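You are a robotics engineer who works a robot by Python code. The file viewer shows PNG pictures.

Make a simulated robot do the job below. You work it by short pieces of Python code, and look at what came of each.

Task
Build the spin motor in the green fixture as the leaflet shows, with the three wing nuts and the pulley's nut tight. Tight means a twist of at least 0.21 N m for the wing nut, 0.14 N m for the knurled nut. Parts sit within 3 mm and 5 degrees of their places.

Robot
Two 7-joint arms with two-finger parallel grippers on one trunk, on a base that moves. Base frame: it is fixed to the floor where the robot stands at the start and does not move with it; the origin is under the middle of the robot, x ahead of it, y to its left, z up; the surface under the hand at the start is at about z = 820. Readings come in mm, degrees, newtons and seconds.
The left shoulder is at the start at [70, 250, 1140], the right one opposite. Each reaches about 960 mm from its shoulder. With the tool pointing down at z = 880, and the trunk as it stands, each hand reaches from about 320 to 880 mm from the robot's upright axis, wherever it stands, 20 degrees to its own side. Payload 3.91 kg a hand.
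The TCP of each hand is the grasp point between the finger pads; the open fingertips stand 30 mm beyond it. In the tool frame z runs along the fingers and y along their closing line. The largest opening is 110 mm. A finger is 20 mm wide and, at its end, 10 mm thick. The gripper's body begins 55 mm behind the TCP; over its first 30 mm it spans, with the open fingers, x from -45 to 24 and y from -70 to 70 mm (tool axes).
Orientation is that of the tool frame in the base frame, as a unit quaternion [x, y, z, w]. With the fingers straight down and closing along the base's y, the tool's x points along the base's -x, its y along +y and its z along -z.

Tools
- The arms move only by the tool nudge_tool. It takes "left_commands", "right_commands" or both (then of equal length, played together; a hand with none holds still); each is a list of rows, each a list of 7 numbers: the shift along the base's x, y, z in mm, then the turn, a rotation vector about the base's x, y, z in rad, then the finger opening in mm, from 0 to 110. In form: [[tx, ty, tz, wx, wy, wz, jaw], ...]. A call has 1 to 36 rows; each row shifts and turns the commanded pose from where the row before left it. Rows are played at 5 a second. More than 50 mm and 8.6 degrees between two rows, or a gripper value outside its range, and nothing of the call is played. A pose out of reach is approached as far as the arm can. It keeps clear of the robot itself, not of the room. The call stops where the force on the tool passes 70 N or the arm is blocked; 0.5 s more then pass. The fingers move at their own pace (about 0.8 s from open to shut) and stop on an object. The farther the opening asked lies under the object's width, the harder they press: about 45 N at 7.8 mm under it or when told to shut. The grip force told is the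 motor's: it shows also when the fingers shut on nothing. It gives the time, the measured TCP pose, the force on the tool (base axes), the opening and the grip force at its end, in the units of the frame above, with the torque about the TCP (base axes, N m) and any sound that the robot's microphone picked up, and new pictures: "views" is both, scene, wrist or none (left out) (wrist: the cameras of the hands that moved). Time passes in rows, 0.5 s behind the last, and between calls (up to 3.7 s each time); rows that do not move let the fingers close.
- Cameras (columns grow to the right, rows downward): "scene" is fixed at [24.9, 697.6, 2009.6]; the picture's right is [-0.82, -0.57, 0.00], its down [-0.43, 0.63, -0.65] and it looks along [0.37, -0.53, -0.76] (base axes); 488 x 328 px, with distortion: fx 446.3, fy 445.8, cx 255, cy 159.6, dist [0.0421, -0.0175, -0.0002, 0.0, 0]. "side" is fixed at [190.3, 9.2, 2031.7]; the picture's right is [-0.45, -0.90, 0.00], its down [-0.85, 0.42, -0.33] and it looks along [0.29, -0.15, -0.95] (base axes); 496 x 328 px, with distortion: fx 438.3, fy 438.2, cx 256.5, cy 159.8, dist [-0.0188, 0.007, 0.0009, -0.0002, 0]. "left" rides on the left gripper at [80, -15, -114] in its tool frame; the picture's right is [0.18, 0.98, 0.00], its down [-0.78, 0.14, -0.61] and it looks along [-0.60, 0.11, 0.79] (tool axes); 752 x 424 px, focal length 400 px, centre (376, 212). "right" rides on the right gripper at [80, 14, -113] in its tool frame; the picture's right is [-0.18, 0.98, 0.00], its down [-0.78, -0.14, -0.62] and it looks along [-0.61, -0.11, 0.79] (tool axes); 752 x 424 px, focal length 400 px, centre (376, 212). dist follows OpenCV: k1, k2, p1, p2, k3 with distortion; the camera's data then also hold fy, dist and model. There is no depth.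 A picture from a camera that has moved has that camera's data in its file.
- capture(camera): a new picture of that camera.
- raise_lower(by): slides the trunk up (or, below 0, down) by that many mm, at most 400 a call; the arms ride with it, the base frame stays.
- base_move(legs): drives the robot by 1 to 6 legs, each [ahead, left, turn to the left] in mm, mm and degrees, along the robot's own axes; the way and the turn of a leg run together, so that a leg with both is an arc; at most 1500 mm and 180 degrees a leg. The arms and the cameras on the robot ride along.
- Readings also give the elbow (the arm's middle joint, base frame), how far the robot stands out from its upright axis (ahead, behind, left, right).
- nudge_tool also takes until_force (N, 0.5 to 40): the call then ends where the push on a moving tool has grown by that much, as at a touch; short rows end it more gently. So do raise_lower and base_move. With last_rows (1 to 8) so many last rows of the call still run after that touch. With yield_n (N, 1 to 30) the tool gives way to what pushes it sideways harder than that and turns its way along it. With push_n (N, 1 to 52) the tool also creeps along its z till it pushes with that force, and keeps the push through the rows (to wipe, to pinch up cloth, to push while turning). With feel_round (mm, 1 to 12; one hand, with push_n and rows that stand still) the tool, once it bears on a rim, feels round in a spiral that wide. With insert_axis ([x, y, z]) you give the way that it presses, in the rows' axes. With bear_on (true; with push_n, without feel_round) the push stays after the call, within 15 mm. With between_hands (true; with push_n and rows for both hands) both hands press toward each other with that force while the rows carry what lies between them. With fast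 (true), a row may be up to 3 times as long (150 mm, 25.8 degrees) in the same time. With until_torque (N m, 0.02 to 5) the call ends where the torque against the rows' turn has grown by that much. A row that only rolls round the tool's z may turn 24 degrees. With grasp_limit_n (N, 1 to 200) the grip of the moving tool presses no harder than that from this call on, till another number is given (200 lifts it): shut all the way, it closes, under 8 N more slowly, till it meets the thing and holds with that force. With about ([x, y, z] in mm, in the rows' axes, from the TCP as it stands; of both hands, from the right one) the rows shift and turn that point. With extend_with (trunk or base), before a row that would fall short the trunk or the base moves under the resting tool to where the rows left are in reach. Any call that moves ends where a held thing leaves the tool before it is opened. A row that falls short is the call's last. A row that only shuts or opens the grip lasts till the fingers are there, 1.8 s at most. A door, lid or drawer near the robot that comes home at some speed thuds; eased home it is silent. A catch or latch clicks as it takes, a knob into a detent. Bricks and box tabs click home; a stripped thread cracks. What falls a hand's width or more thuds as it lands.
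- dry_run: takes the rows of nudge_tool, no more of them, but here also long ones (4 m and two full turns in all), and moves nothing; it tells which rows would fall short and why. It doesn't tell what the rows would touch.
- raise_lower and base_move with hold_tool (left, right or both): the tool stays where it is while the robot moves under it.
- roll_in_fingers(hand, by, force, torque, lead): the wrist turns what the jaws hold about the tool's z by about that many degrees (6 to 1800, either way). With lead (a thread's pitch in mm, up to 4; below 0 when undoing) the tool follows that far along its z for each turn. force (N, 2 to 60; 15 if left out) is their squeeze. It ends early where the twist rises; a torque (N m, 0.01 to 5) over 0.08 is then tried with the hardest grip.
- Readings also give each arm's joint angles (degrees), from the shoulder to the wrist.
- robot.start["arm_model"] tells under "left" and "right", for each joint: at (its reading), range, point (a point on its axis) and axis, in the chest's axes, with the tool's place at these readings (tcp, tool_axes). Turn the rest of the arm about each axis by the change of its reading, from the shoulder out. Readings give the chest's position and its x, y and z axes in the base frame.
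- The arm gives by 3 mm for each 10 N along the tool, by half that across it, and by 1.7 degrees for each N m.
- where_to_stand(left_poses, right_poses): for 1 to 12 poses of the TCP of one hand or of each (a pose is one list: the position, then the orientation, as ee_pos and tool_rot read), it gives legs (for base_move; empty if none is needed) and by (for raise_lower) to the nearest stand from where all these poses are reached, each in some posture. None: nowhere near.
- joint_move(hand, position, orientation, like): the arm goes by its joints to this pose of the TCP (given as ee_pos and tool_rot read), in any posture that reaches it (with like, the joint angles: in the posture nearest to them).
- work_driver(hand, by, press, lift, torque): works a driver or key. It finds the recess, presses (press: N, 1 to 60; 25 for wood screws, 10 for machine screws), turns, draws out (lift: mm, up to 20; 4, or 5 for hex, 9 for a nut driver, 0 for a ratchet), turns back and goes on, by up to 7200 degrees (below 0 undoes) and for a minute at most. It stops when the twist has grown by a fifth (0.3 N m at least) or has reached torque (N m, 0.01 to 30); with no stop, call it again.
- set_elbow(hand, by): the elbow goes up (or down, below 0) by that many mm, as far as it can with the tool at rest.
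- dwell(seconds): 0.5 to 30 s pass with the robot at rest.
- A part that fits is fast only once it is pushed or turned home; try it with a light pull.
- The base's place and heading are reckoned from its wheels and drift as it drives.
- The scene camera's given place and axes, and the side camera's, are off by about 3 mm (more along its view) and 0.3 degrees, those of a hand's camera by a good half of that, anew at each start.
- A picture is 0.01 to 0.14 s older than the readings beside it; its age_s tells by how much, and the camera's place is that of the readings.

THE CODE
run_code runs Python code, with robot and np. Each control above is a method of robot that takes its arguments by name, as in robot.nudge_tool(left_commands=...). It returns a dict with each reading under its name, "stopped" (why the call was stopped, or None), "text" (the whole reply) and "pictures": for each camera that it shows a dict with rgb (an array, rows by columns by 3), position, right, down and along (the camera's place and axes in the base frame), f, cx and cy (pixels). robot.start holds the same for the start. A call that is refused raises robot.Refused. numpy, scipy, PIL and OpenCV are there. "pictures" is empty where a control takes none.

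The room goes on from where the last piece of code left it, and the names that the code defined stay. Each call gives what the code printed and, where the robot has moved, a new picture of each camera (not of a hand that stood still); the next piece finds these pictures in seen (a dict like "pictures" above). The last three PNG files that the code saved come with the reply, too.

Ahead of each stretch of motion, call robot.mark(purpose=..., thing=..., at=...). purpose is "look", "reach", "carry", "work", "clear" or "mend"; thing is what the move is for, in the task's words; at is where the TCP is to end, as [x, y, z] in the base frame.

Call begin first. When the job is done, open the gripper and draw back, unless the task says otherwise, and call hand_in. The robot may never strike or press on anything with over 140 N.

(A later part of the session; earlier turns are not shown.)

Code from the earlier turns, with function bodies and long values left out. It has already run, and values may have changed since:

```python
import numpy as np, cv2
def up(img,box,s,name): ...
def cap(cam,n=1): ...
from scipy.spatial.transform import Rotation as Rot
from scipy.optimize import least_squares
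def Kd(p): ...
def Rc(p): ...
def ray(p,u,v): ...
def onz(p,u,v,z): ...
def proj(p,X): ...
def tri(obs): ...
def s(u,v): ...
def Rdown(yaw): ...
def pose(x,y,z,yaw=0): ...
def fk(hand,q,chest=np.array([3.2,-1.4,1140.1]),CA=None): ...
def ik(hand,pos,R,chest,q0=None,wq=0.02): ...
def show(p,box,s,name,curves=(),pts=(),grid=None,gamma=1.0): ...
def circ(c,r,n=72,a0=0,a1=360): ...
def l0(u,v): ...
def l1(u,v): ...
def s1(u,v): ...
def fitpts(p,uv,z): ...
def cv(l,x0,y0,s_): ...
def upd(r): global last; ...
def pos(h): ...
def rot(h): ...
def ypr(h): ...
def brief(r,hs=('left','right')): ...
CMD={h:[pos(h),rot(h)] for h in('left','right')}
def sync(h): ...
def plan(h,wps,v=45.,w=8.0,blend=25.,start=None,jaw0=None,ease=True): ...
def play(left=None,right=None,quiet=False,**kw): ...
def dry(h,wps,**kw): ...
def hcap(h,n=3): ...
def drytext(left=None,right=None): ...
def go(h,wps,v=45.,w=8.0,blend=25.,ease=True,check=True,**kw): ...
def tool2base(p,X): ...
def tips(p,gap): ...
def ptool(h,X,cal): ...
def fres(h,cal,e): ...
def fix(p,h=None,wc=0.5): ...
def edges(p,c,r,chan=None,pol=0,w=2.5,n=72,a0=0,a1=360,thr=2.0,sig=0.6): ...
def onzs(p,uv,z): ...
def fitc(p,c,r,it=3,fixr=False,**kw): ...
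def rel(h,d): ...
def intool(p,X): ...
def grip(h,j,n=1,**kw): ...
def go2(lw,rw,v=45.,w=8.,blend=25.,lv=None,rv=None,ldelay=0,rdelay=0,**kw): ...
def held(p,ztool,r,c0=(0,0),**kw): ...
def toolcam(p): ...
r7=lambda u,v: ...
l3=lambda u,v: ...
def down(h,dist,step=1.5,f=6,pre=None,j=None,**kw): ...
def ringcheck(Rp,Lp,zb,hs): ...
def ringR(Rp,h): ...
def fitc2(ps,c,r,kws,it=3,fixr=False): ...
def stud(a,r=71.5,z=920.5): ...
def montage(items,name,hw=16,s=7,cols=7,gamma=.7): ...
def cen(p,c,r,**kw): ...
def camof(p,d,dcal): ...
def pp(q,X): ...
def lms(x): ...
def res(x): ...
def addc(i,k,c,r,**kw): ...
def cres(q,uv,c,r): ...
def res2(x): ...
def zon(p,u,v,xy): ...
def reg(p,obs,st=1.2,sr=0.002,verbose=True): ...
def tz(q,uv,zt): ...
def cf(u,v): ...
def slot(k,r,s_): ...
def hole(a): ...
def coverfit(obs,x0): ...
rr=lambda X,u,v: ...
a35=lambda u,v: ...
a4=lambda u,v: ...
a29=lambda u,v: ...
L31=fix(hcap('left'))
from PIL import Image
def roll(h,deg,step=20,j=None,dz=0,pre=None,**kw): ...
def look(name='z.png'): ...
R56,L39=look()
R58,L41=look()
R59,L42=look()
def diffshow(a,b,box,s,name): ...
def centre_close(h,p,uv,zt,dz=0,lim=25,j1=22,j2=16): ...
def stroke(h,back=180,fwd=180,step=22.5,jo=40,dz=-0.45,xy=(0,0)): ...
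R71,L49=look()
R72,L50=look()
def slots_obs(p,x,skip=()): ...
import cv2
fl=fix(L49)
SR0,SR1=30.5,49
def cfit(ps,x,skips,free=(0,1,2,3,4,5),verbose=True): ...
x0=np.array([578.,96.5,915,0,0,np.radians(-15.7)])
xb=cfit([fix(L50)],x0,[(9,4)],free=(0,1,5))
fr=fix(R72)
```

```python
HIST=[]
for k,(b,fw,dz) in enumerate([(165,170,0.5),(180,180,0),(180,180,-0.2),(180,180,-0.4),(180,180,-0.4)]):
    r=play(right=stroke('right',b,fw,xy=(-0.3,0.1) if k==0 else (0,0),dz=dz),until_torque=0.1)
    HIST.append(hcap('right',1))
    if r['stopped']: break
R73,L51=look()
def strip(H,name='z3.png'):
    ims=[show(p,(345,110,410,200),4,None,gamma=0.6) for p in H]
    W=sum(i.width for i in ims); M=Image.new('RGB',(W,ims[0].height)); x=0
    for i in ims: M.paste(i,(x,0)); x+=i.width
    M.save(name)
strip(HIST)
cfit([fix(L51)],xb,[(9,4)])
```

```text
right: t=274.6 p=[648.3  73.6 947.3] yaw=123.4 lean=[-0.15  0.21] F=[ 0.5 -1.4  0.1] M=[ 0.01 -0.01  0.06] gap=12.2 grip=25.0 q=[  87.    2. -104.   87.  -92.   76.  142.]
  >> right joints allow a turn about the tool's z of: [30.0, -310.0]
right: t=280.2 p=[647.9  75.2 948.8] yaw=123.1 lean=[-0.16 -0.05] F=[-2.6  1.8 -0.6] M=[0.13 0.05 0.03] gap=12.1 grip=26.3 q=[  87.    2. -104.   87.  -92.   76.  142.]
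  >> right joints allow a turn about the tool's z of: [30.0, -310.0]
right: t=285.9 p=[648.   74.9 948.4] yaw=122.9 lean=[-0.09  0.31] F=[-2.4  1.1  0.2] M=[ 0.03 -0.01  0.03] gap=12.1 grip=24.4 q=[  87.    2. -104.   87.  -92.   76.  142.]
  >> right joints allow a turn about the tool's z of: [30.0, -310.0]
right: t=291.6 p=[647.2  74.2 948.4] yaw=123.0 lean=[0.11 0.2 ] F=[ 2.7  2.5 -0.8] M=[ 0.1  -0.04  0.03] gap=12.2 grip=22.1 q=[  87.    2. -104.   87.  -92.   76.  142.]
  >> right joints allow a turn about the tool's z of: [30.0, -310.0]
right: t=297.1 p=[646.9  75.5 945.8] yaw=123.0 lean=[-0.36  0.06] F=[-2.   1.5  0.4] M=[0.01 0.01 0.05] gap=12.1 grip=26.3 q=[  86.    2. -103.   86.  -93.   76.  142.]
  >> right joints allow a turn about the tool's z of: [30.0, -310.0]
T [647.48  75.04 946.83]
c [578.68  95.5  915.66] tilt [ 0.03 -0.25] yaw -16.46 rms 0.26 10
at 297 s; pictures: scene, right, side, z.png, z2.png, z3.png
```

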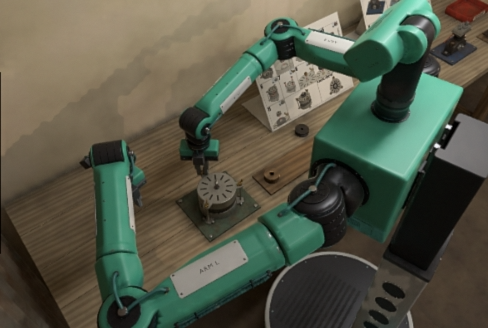

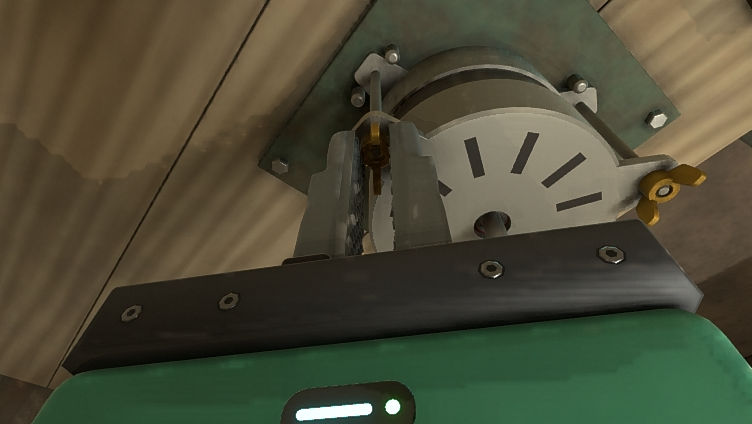

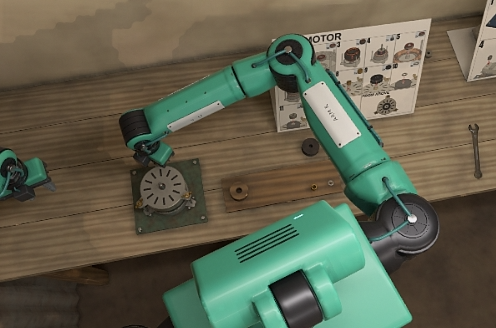

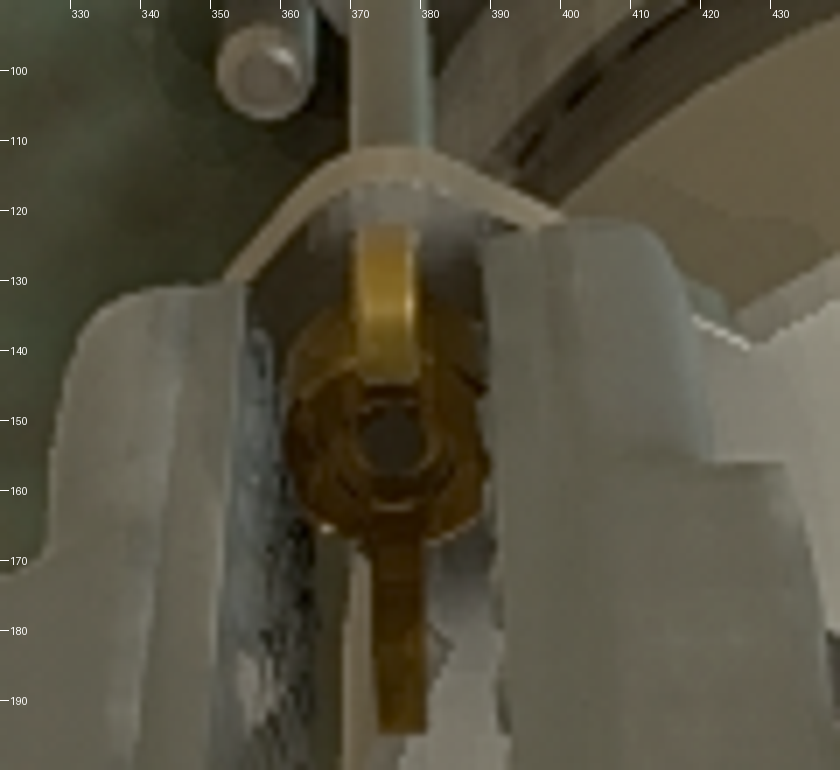

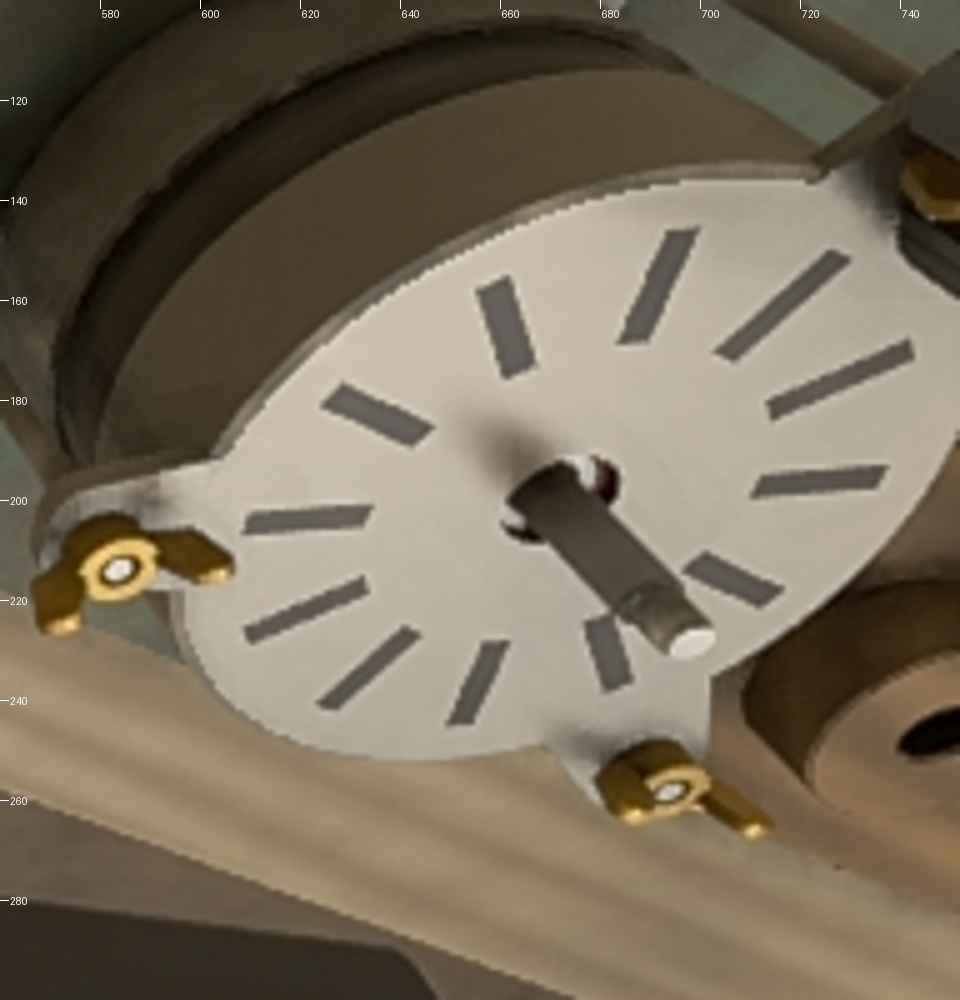

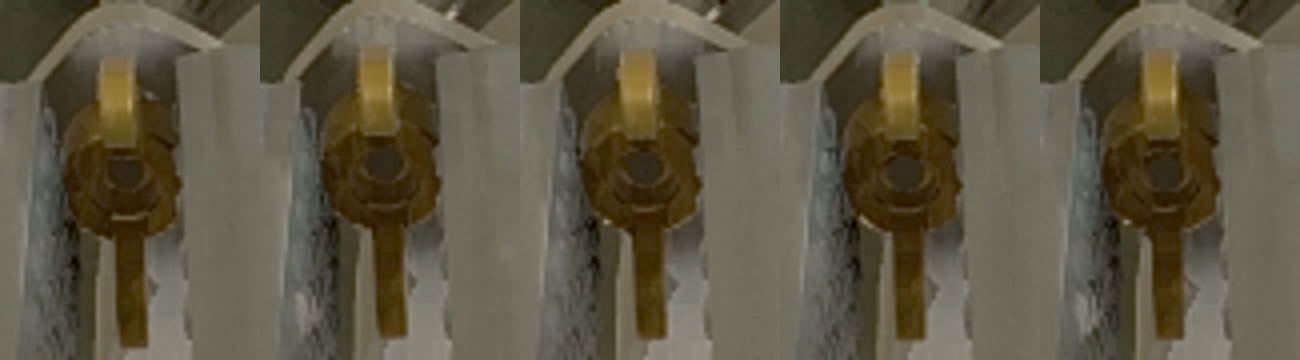

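```python
HIST=[]
for k,(b,fw,dz,stp) in enumerate([(174,176,-0.3,20),(180,180,-0.3,15)]):
    r=play(right=stroke('right',b,fw,step=stp,dz=dz),until_torque=0.1)
    HIST.append(hcap('right',1))
    if r['stopped']: break
R74,L52=look()
strip(HIST)
cfit([fix(L52)],xb,[(9,4)])
```

```text
right: t=302.8 p=[647.   75.5 945.7] yaw=120.8 lean=[-0.3   0.17] F=[-2.   2.6 -0.6] M=[0.04 0.01 0.01] gap=12.3 grip=21.5 q=[  86.    2. -104.   87.  -92.   76.  144.]
  >> right joints allow a turn about the tool's z of: [30.0, -310.0]
right: t=309.8 p=[647.2  74.3 946.4] yaw=121.1 lean=[0.06 0.1 ] F=[-0.4  3.  -4.8] M=[ 0.03 -0.03 -0.03] gap=12.2 grip=24.6 q=[  87.    2. -104.   87.  -92.   76.  144.]
  >> right joints allow a turn about the tool's z of: [30.0, -310.0]
T [647.17  74.19 946.5 ]
c [579.38  96.66 915.86] tilt [ 0.16 -0.  ] yaw -16.62 rms 0.33 10
at 310 s; pictures: scene, side, z.png, z2.png, z3.png
```

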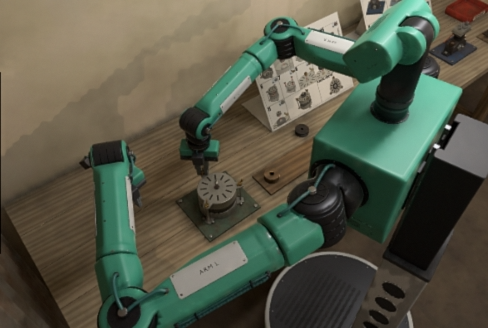

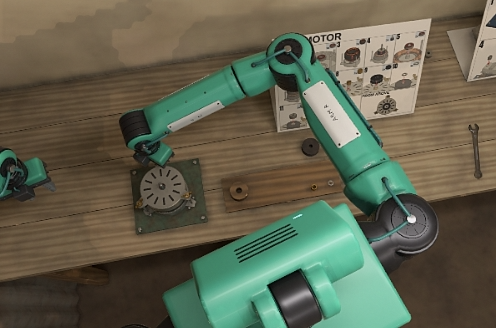

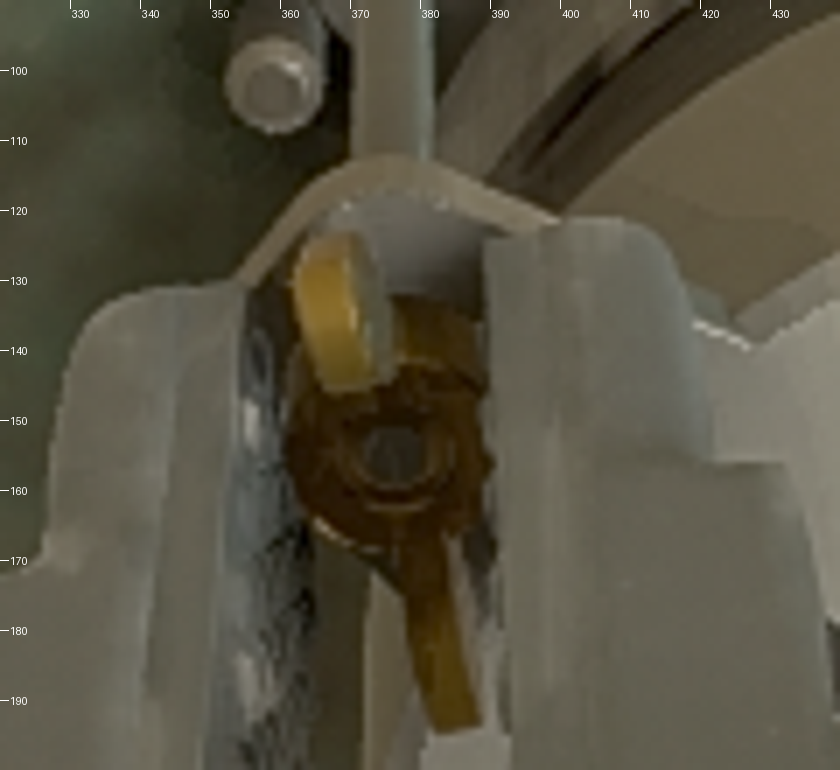

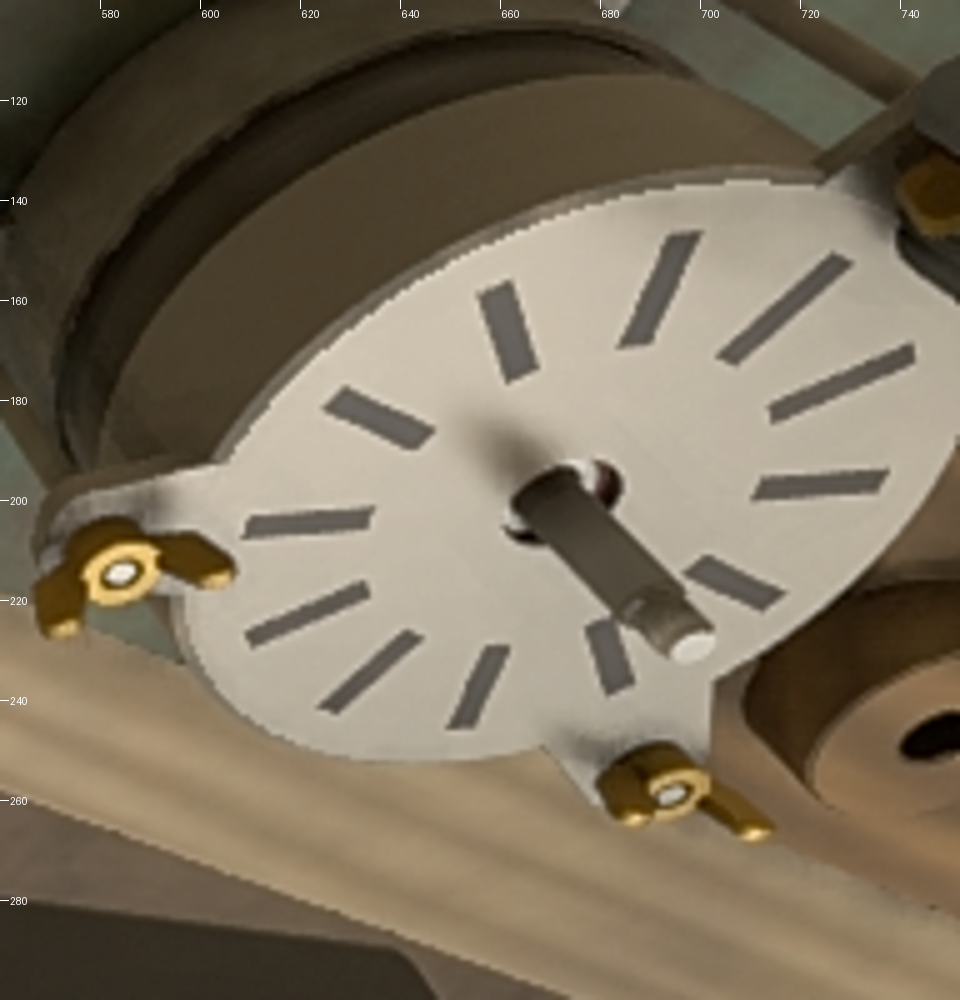

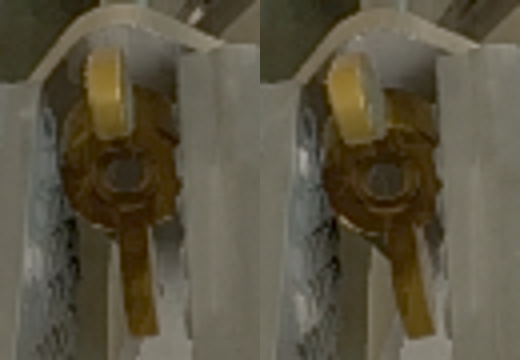

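```python
robot.mark(purpose='work',thing='tighten the third wing nut',at=[647.3,74.8,947.5])
r=play(right=stroke('right',186,150,step=6,dz=0,xy=(0.1,0.3)),until_torque=0.27,grasp_limit_n=200)
R75,L53=look()
cfit([fix(L53)],xb,[(9,4)])
rr=robot.capture(camera='side'); print([k for k in rr.keys()])
```

```text
right: t=319.5 p=[647.9  75.4 949.2] yaw=158.7 lean=[-0.38 -0.16] F=[-1.2 -0.9  1.9] M=[ 0.13 -0.31  0.84] gap=11.5 grip=44.8 q=[  87.    2. -104.   86.  -92.   76.  106.]
  >> right joints allow a turn about the tool's z of: [60.0, -280.0]
T [647.22  74.61 948.48]
c [579.63  97.28 915.9 ] tilt [-0.01 -0.12] yaw -17.14 rms 0.27 10
['stopped', 'text', 'taken', 'pictures']
at 320 s; pictures: scene, right, side, z.png, z2.png
```

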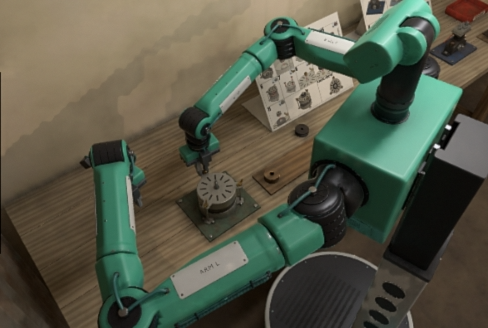

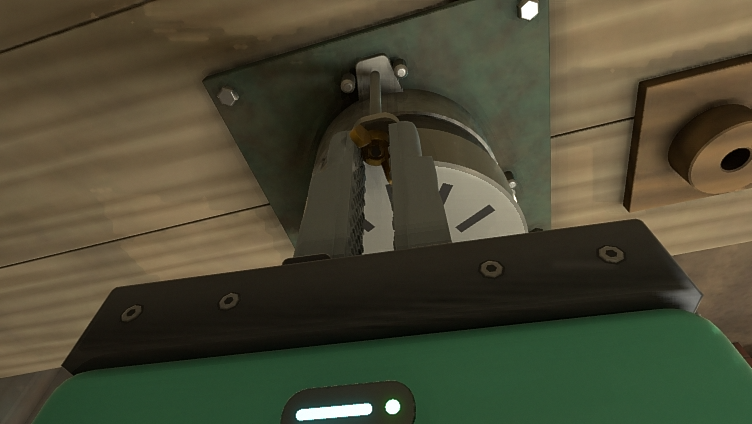

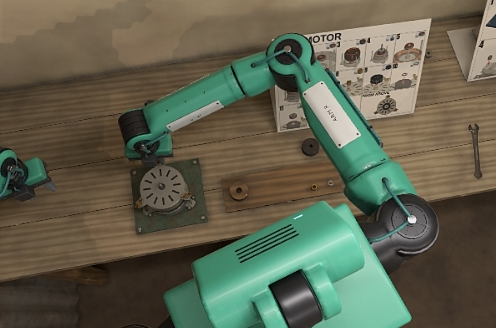

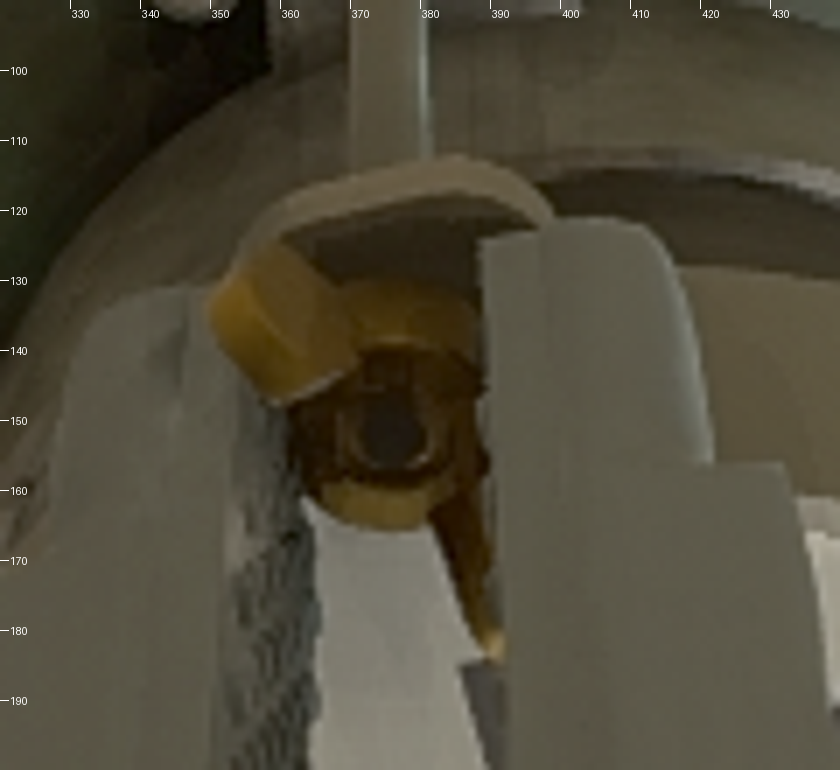

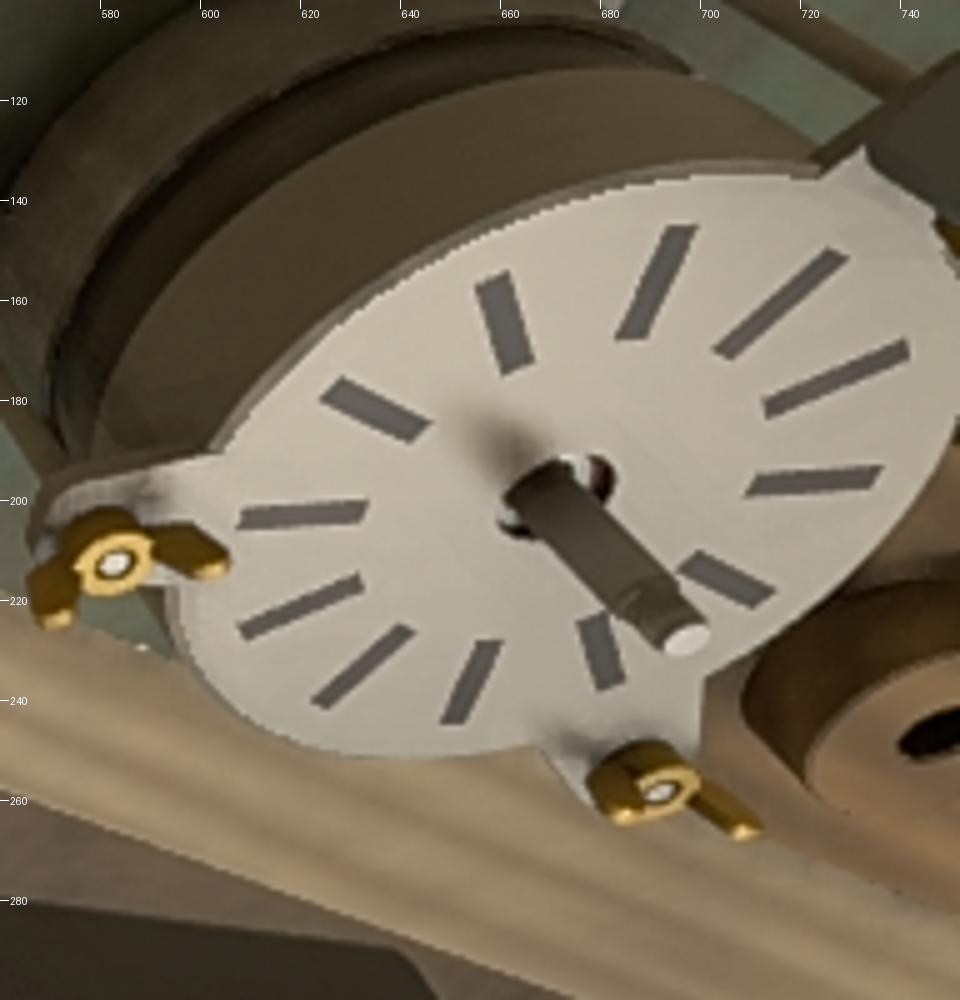

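```python
print([l for l in r['text'].split('\n') if not l.startswith(('left_','right_'))])
fl=fix(L53)
for nm,a,b in (('sL',(570.8,224),(601.3,213.7)),('sR',(684.7,263.3),(709,266.2))):
    A=onz(fl,*a,930.3);B=onz(fl,*b,930.3); print(nm,(A+B)/2,np.linalg.norm(A-B),np.degrees(np.arctan2(*(A-B)[[1,0]])))
print(onz(fl,583,212.6,922.5),onz(fl,691.6,258.3,922.5))
```

```text
['time_s: 319.5', "right joints allow a turn about the tool's z of: [60.0, -280.0]", 'trunk travel left (down, up): [-689.0, 251.0]', 'robot x, y, heading: [122.3, -33.8, 0.3]', 'stands out: [637.0, 290.0, 690.0, 314.0]', 'chest position: [128.2, -34.2, 1254.1]', 'chest axes: [[1.0, -0.001, -0.0019], [0.001, 1.0, -0.0008], [0.0019, 0.0008, 1.0]]']
sL [561.69 167.54 930.3 ] 23.10100869035429 124.70706014770934
sR [526.41  48.48 930.3 ] 23.18434035216208 88.96980310257776
[561.97 166.7  922.5 ] [526.53  48.26 922.5 ]
at 320 s; pictures: none, as the robot has not moved
```

```python
p0=CMD['right'][0].copy()
robot.mark(purpose='clear',thing='third wing nut',at=[p0[0],p0[1],988])
grip('right',28,quiet=True)
L54=hcap('left'); fl=fix(L54); 
sLn=np.array([561.7,166.3])
wp=[(p0+[0,0,10],None,28),(p0+[0,6,41],Rdown(180),28),([605,135,992],Rdown(250),28),([sLn[0],sLn[1],985],Rdown(-55),28),([sLn[0],sLn[1],950.5],None,28)]
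robot.mark(purpose='reach',thing='second wing nut',at=[sLn[0],sLn[1],949])
r=go('right',wp,v=30,w=8.5,blend=14)
R76,L55=look()
```

```text
right: t=324.8 p=[562.6 167.  949.8] yaw=-55.3 lean=[-0.1   0.05] F=[ 0.8 -0.3  0.3] M=[-0.01 -0.03 -0.01] gap=27.4 grip=0.1 q=[  86.  -10. -104.   86.  -93.   77.  -28.]
  >> right joints allow a turn about the tool's z of: [200.0, -140.0]
T [563.04 166.38 949.71]
at 325 s; pictures: scene, right, side, z.png, z2.png
```

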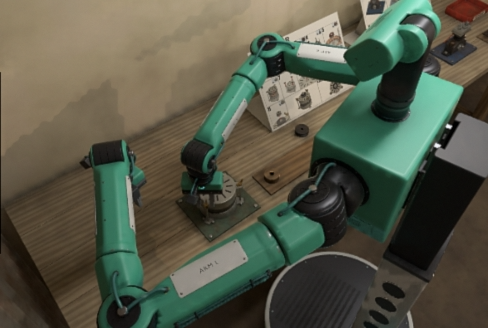

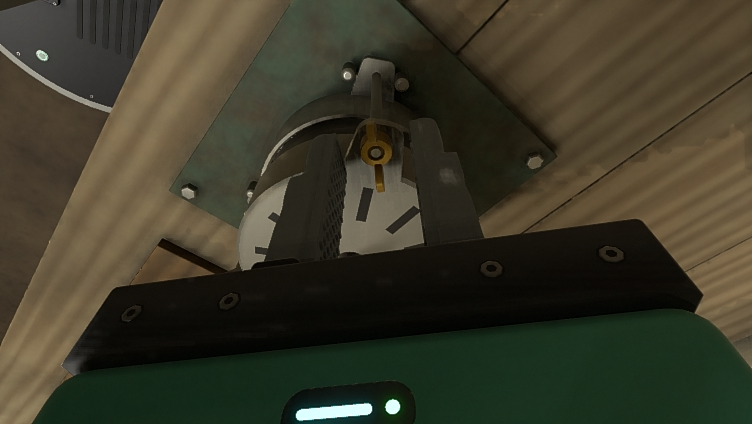

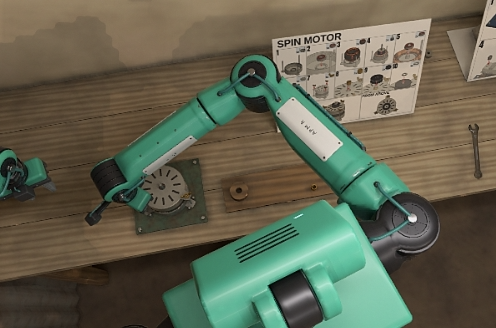

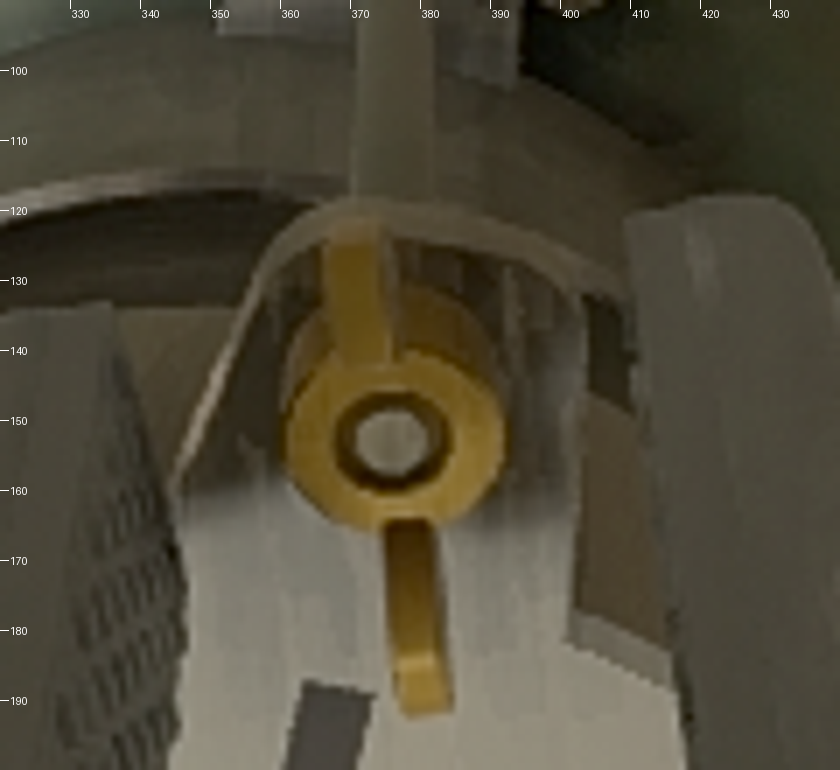

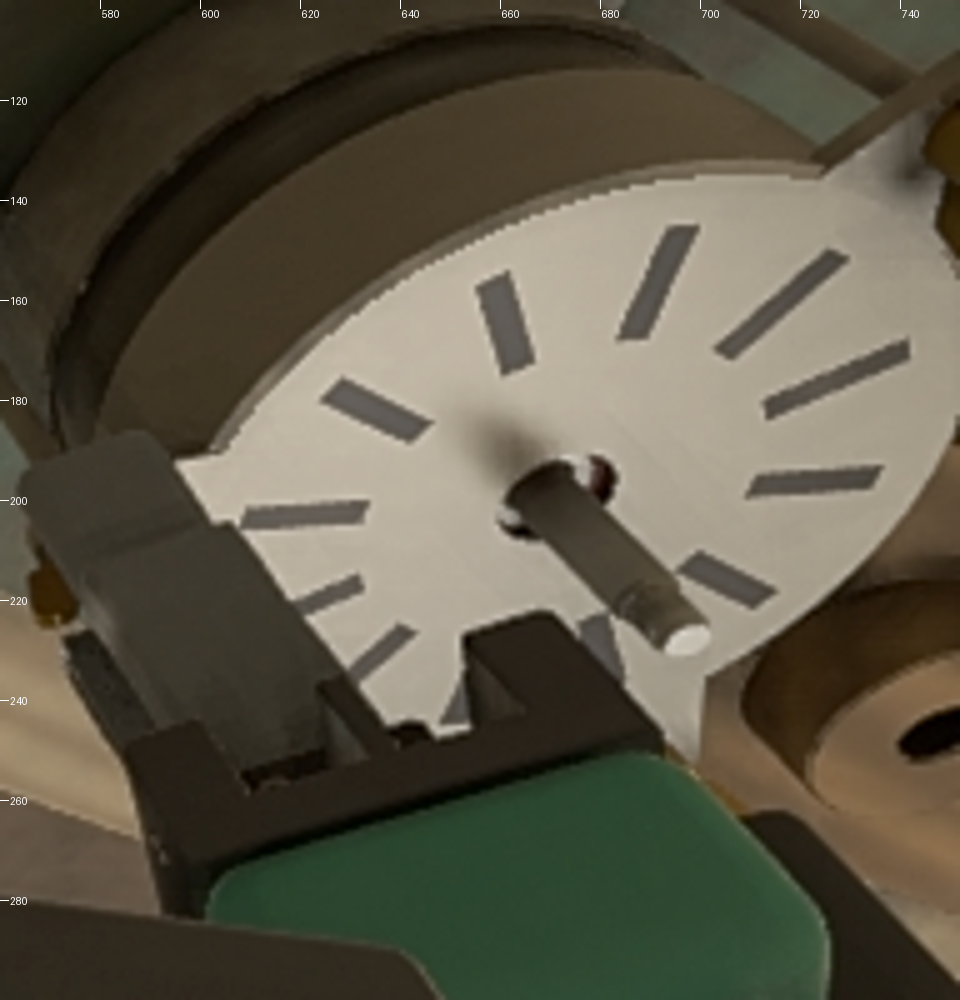

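```python
play(right=[[0,0,-0.7,0,0,0,19],[0,0,0,0,0,0,0]],quiet=True)
robot.mark(purpose='work',thing='tighten the second wing nut',at=[562.5,166.5,949])
r=play(right=roll('right',120,4,j=0),until_torque=0.3)
R77,L56=look()
cfit([fix(L56)],xb,[(9,4,5,6,7,8)])
```

```text
right: t=333.7 p=[563.1 165.4 948.6] yaw=-142.5 lean=[ 0.51 -0.07] F=[ 0.6 -2.3 -0.6] M=[-0.04 -0.02 -0.04] gap=11.0 grip=44.7 q=[  85.  -10. -103.   86.  -95.   78.   60.]
  >> right joints allow a turn about the tool's z of: [110.0, -230.0] | stopped in row 23 (right hand): the torque grew by the amount asked; the commanded pose is now the measured one
  STOPPED: stopped in row 23 (right hand): the torque grew by the amount asked; the commanded pose is now the measured one
T [562.71 164.58 949.14]
c [579.53  97.27 915.94] tilt [0.05 0.18] yaw -17.15 rms 0.05 6
at 334 s; pictures: scene, right, side, z.png, z2.png
```

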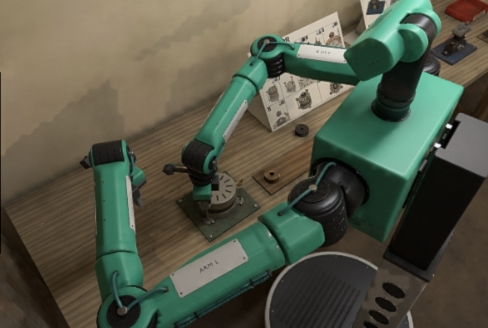

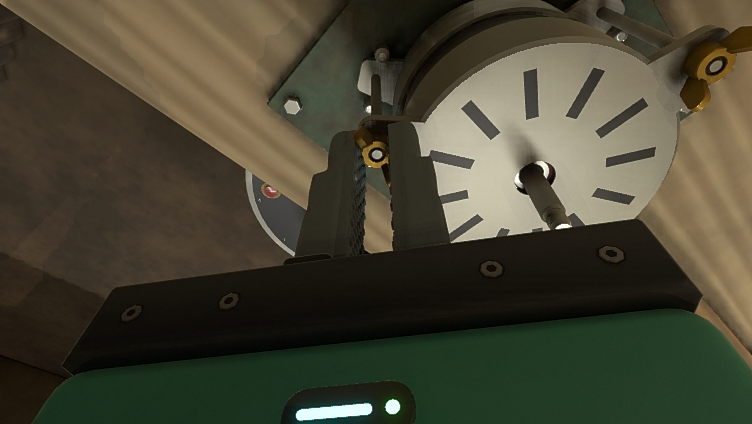

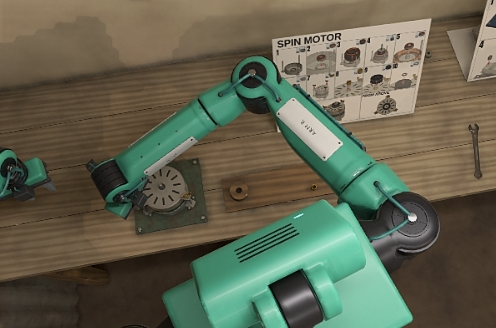

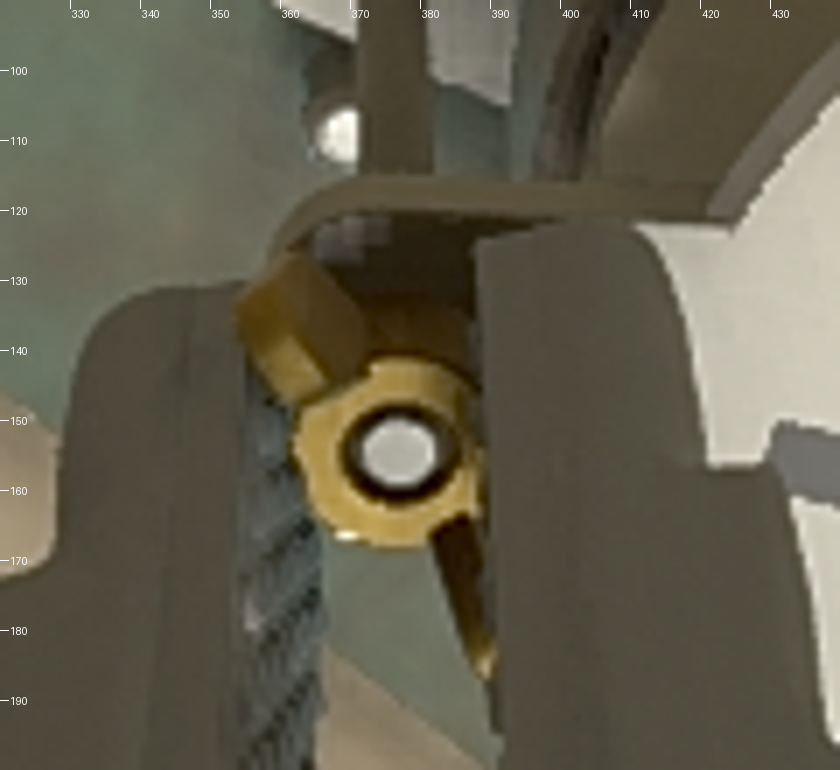

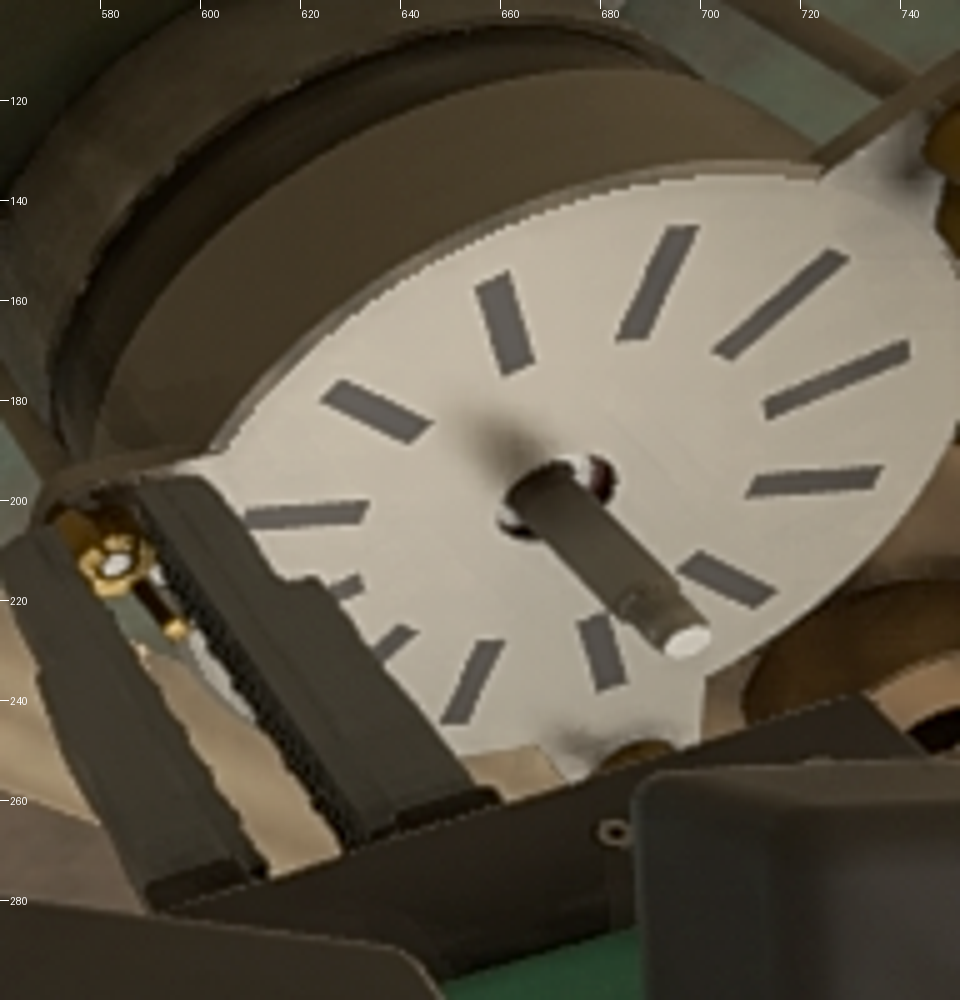

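```python
r=play(right=roll('right',6,2,j=0)+[[0]*7])
R78=hcap('right'); strip([R77,R78])
```

```text
right: t=334.5 p=[563.1 165.4 948.6] yaw=-147.6 lean=[ 0.54 -0.2 ] F=[ 0.2 -2.3 -0.9] M=[ 0.05 -0.07  0.32] gap=11.1 grip=44.6 q=[  85.  -10. -103.   86.  -95.   78.   65.]
  >> right joints allow a turn about the tool's z of: [110.0, -230.0]
at 335 s; pictures: scene, right, side, z3.png
```

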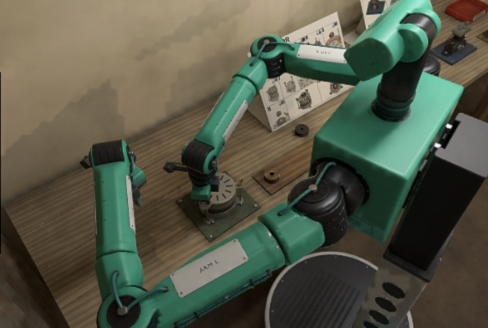

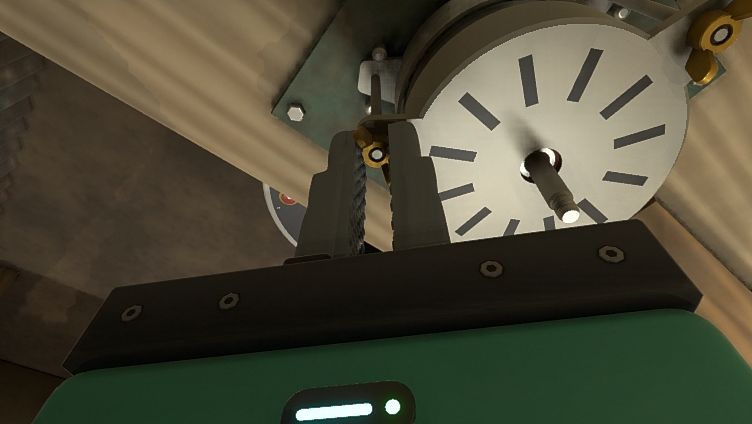

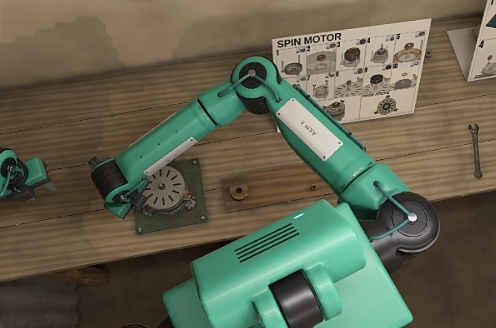

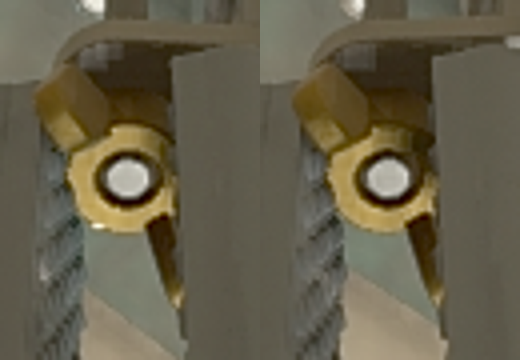

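```python
r=play(right=roll('right',6,3,j=0)+[[0]*7])
p0=CMD['right'][0].copy()
robot.mark(purpose='clear',thing='second wing nut',at=[p0[0],p0[1],985])
grip('right',30,quiet=True)
L57=hcap('left'); fl=fix(L57)
sRn=np.array([526.6,47.8])
wp=[(p0+[0,0,10],None,30),(p0+[-5,-3,32],None,30),([528,105,980],Rdown(-115),29),([sRn[0],sRn[1],978],Rdown(-91),28),([sRn[0],sRn[1],949.5],None,28)]
robot.mark(purpose='reach',thing='first wing nut',at=[sRn[0],sRn[1],949])
r=go('right',wp,v=30,w=8.5,blend=12)
R79,L58=look()
```

```text
right: t=335.4 p=[563.1 165.3 948.6] yaw=-153.6 lean=[ 0.64 -0.2 ] F=[ 2.1  0.3 -0.1] M=[-0.04  0.02  0.34] gap=11.1 grip=45.0 q=[  84.  -10. -103.   86.  -95.   78.   71.]
  >> right joints allow a turn about the tool's z of: [100.0, -240.0]
right: t=338.7 p=[526.6  48.4 948.4] yaw=-90.6 lean=[0.   0.32] F=[-0.1 -0.5  0.4] M=[ 0.02  0.02 -0.04] gap=28.7 grip=0.1 q=[  87.    6. -106.  109.  -98.   75.   15.]
  >> right joints allow a turn about the tool's z of: [160.0, -180.0]
T [526.38  47.12 949.27]
at 339 s; pictures: scene, right, side, z.png, z2.png
```

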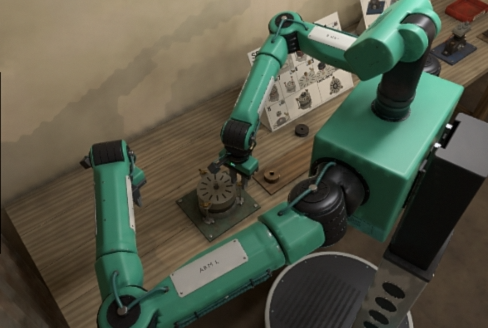

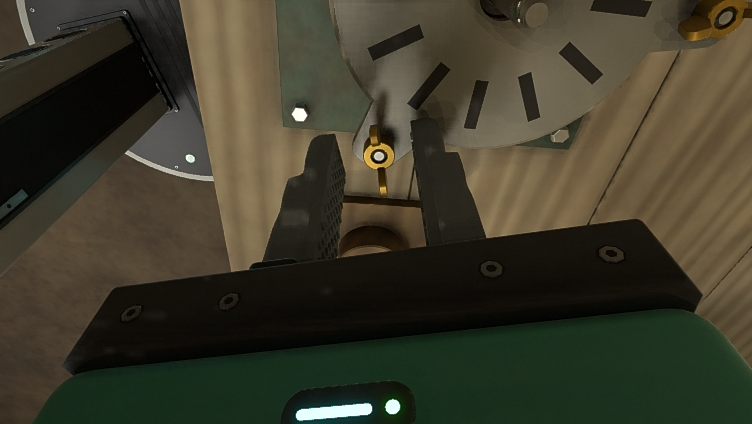

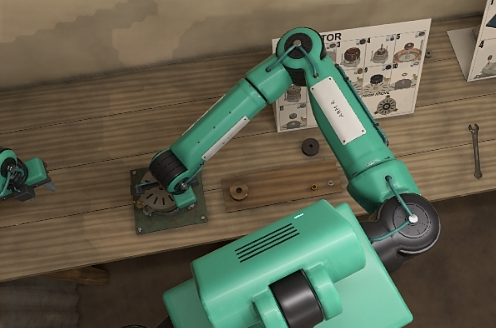

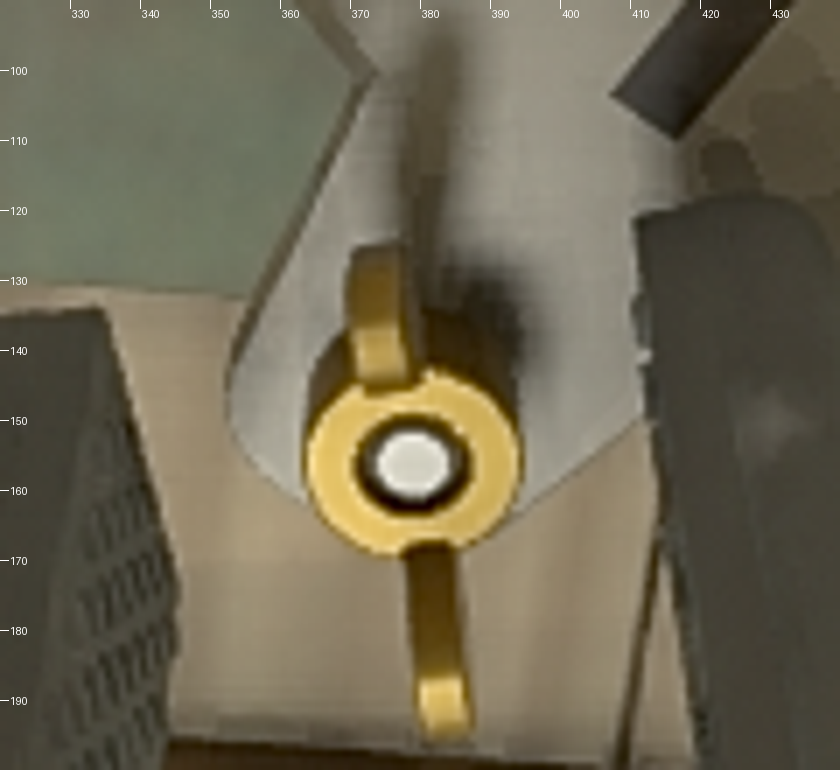

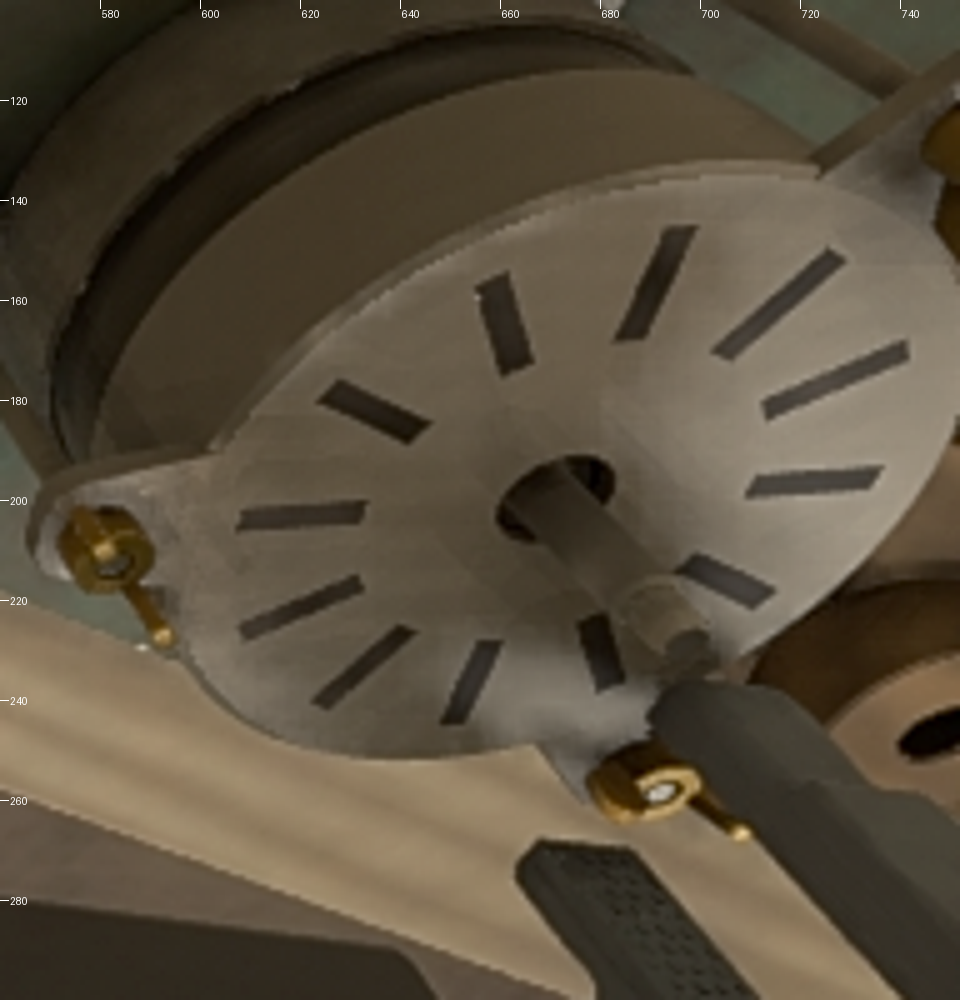

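```python
r=centre_close('right',R79,(379,156.3),26.0,dz=0,lim=200)
robot.mark(purpose='work',thing='tighten the first wing nut',at=[527.5,46,949])
r=play(right=roll('right',130,4.5,j=0),until_torque=0.35)
R80,L59=look()
cfit([fix(L59)],xb,[(9,4)])
```

```text
tool [-1.39  0.86 26.  ] shift [ 0.85 -1.4  -0.01]
right: t=340.5 p=[526.7  46.8 949.2] yaw=-90.6 lean=[-0.24  0.24] F=[-0.8  1.5  1.4] M=[ 0.05 -0.04  0.03] gap=11.5 grip=45.2 q=[  87.    6. -106.  109.  -98.   75.   15.]
  >> right joints allow a turn about the tool's z of: [160.0, -180.0]
right: t=346.1 p=[526.8  46.  949.6] yaw=-150.3 lean=[0. 0.] F=[-1.3 -2.   2. ] M=[ 0.    0.09 -0.08] gap=11.1 grip=45.2 q=[  84.    6. -103.  109. -101.   79.   74.]
  >> right joints allow a turn about the tool's z of: [100.0, -240.0] | stopped in row 14 (right hand): the torque grew by the amount asked; the commanded pose is now the measured one
  STOPPED: stopped in row 14 (right hand): the torque grew by the amount asked; the commanded pose is now the measured one
T [526.7   45.42 948.98]
c [576.43  92.84 911.09] tilt [-0.02  0.81] yaw -17.84 rms 0.43 10
at 346 s; pictures: scene, right, side, z.png, z2.png
```

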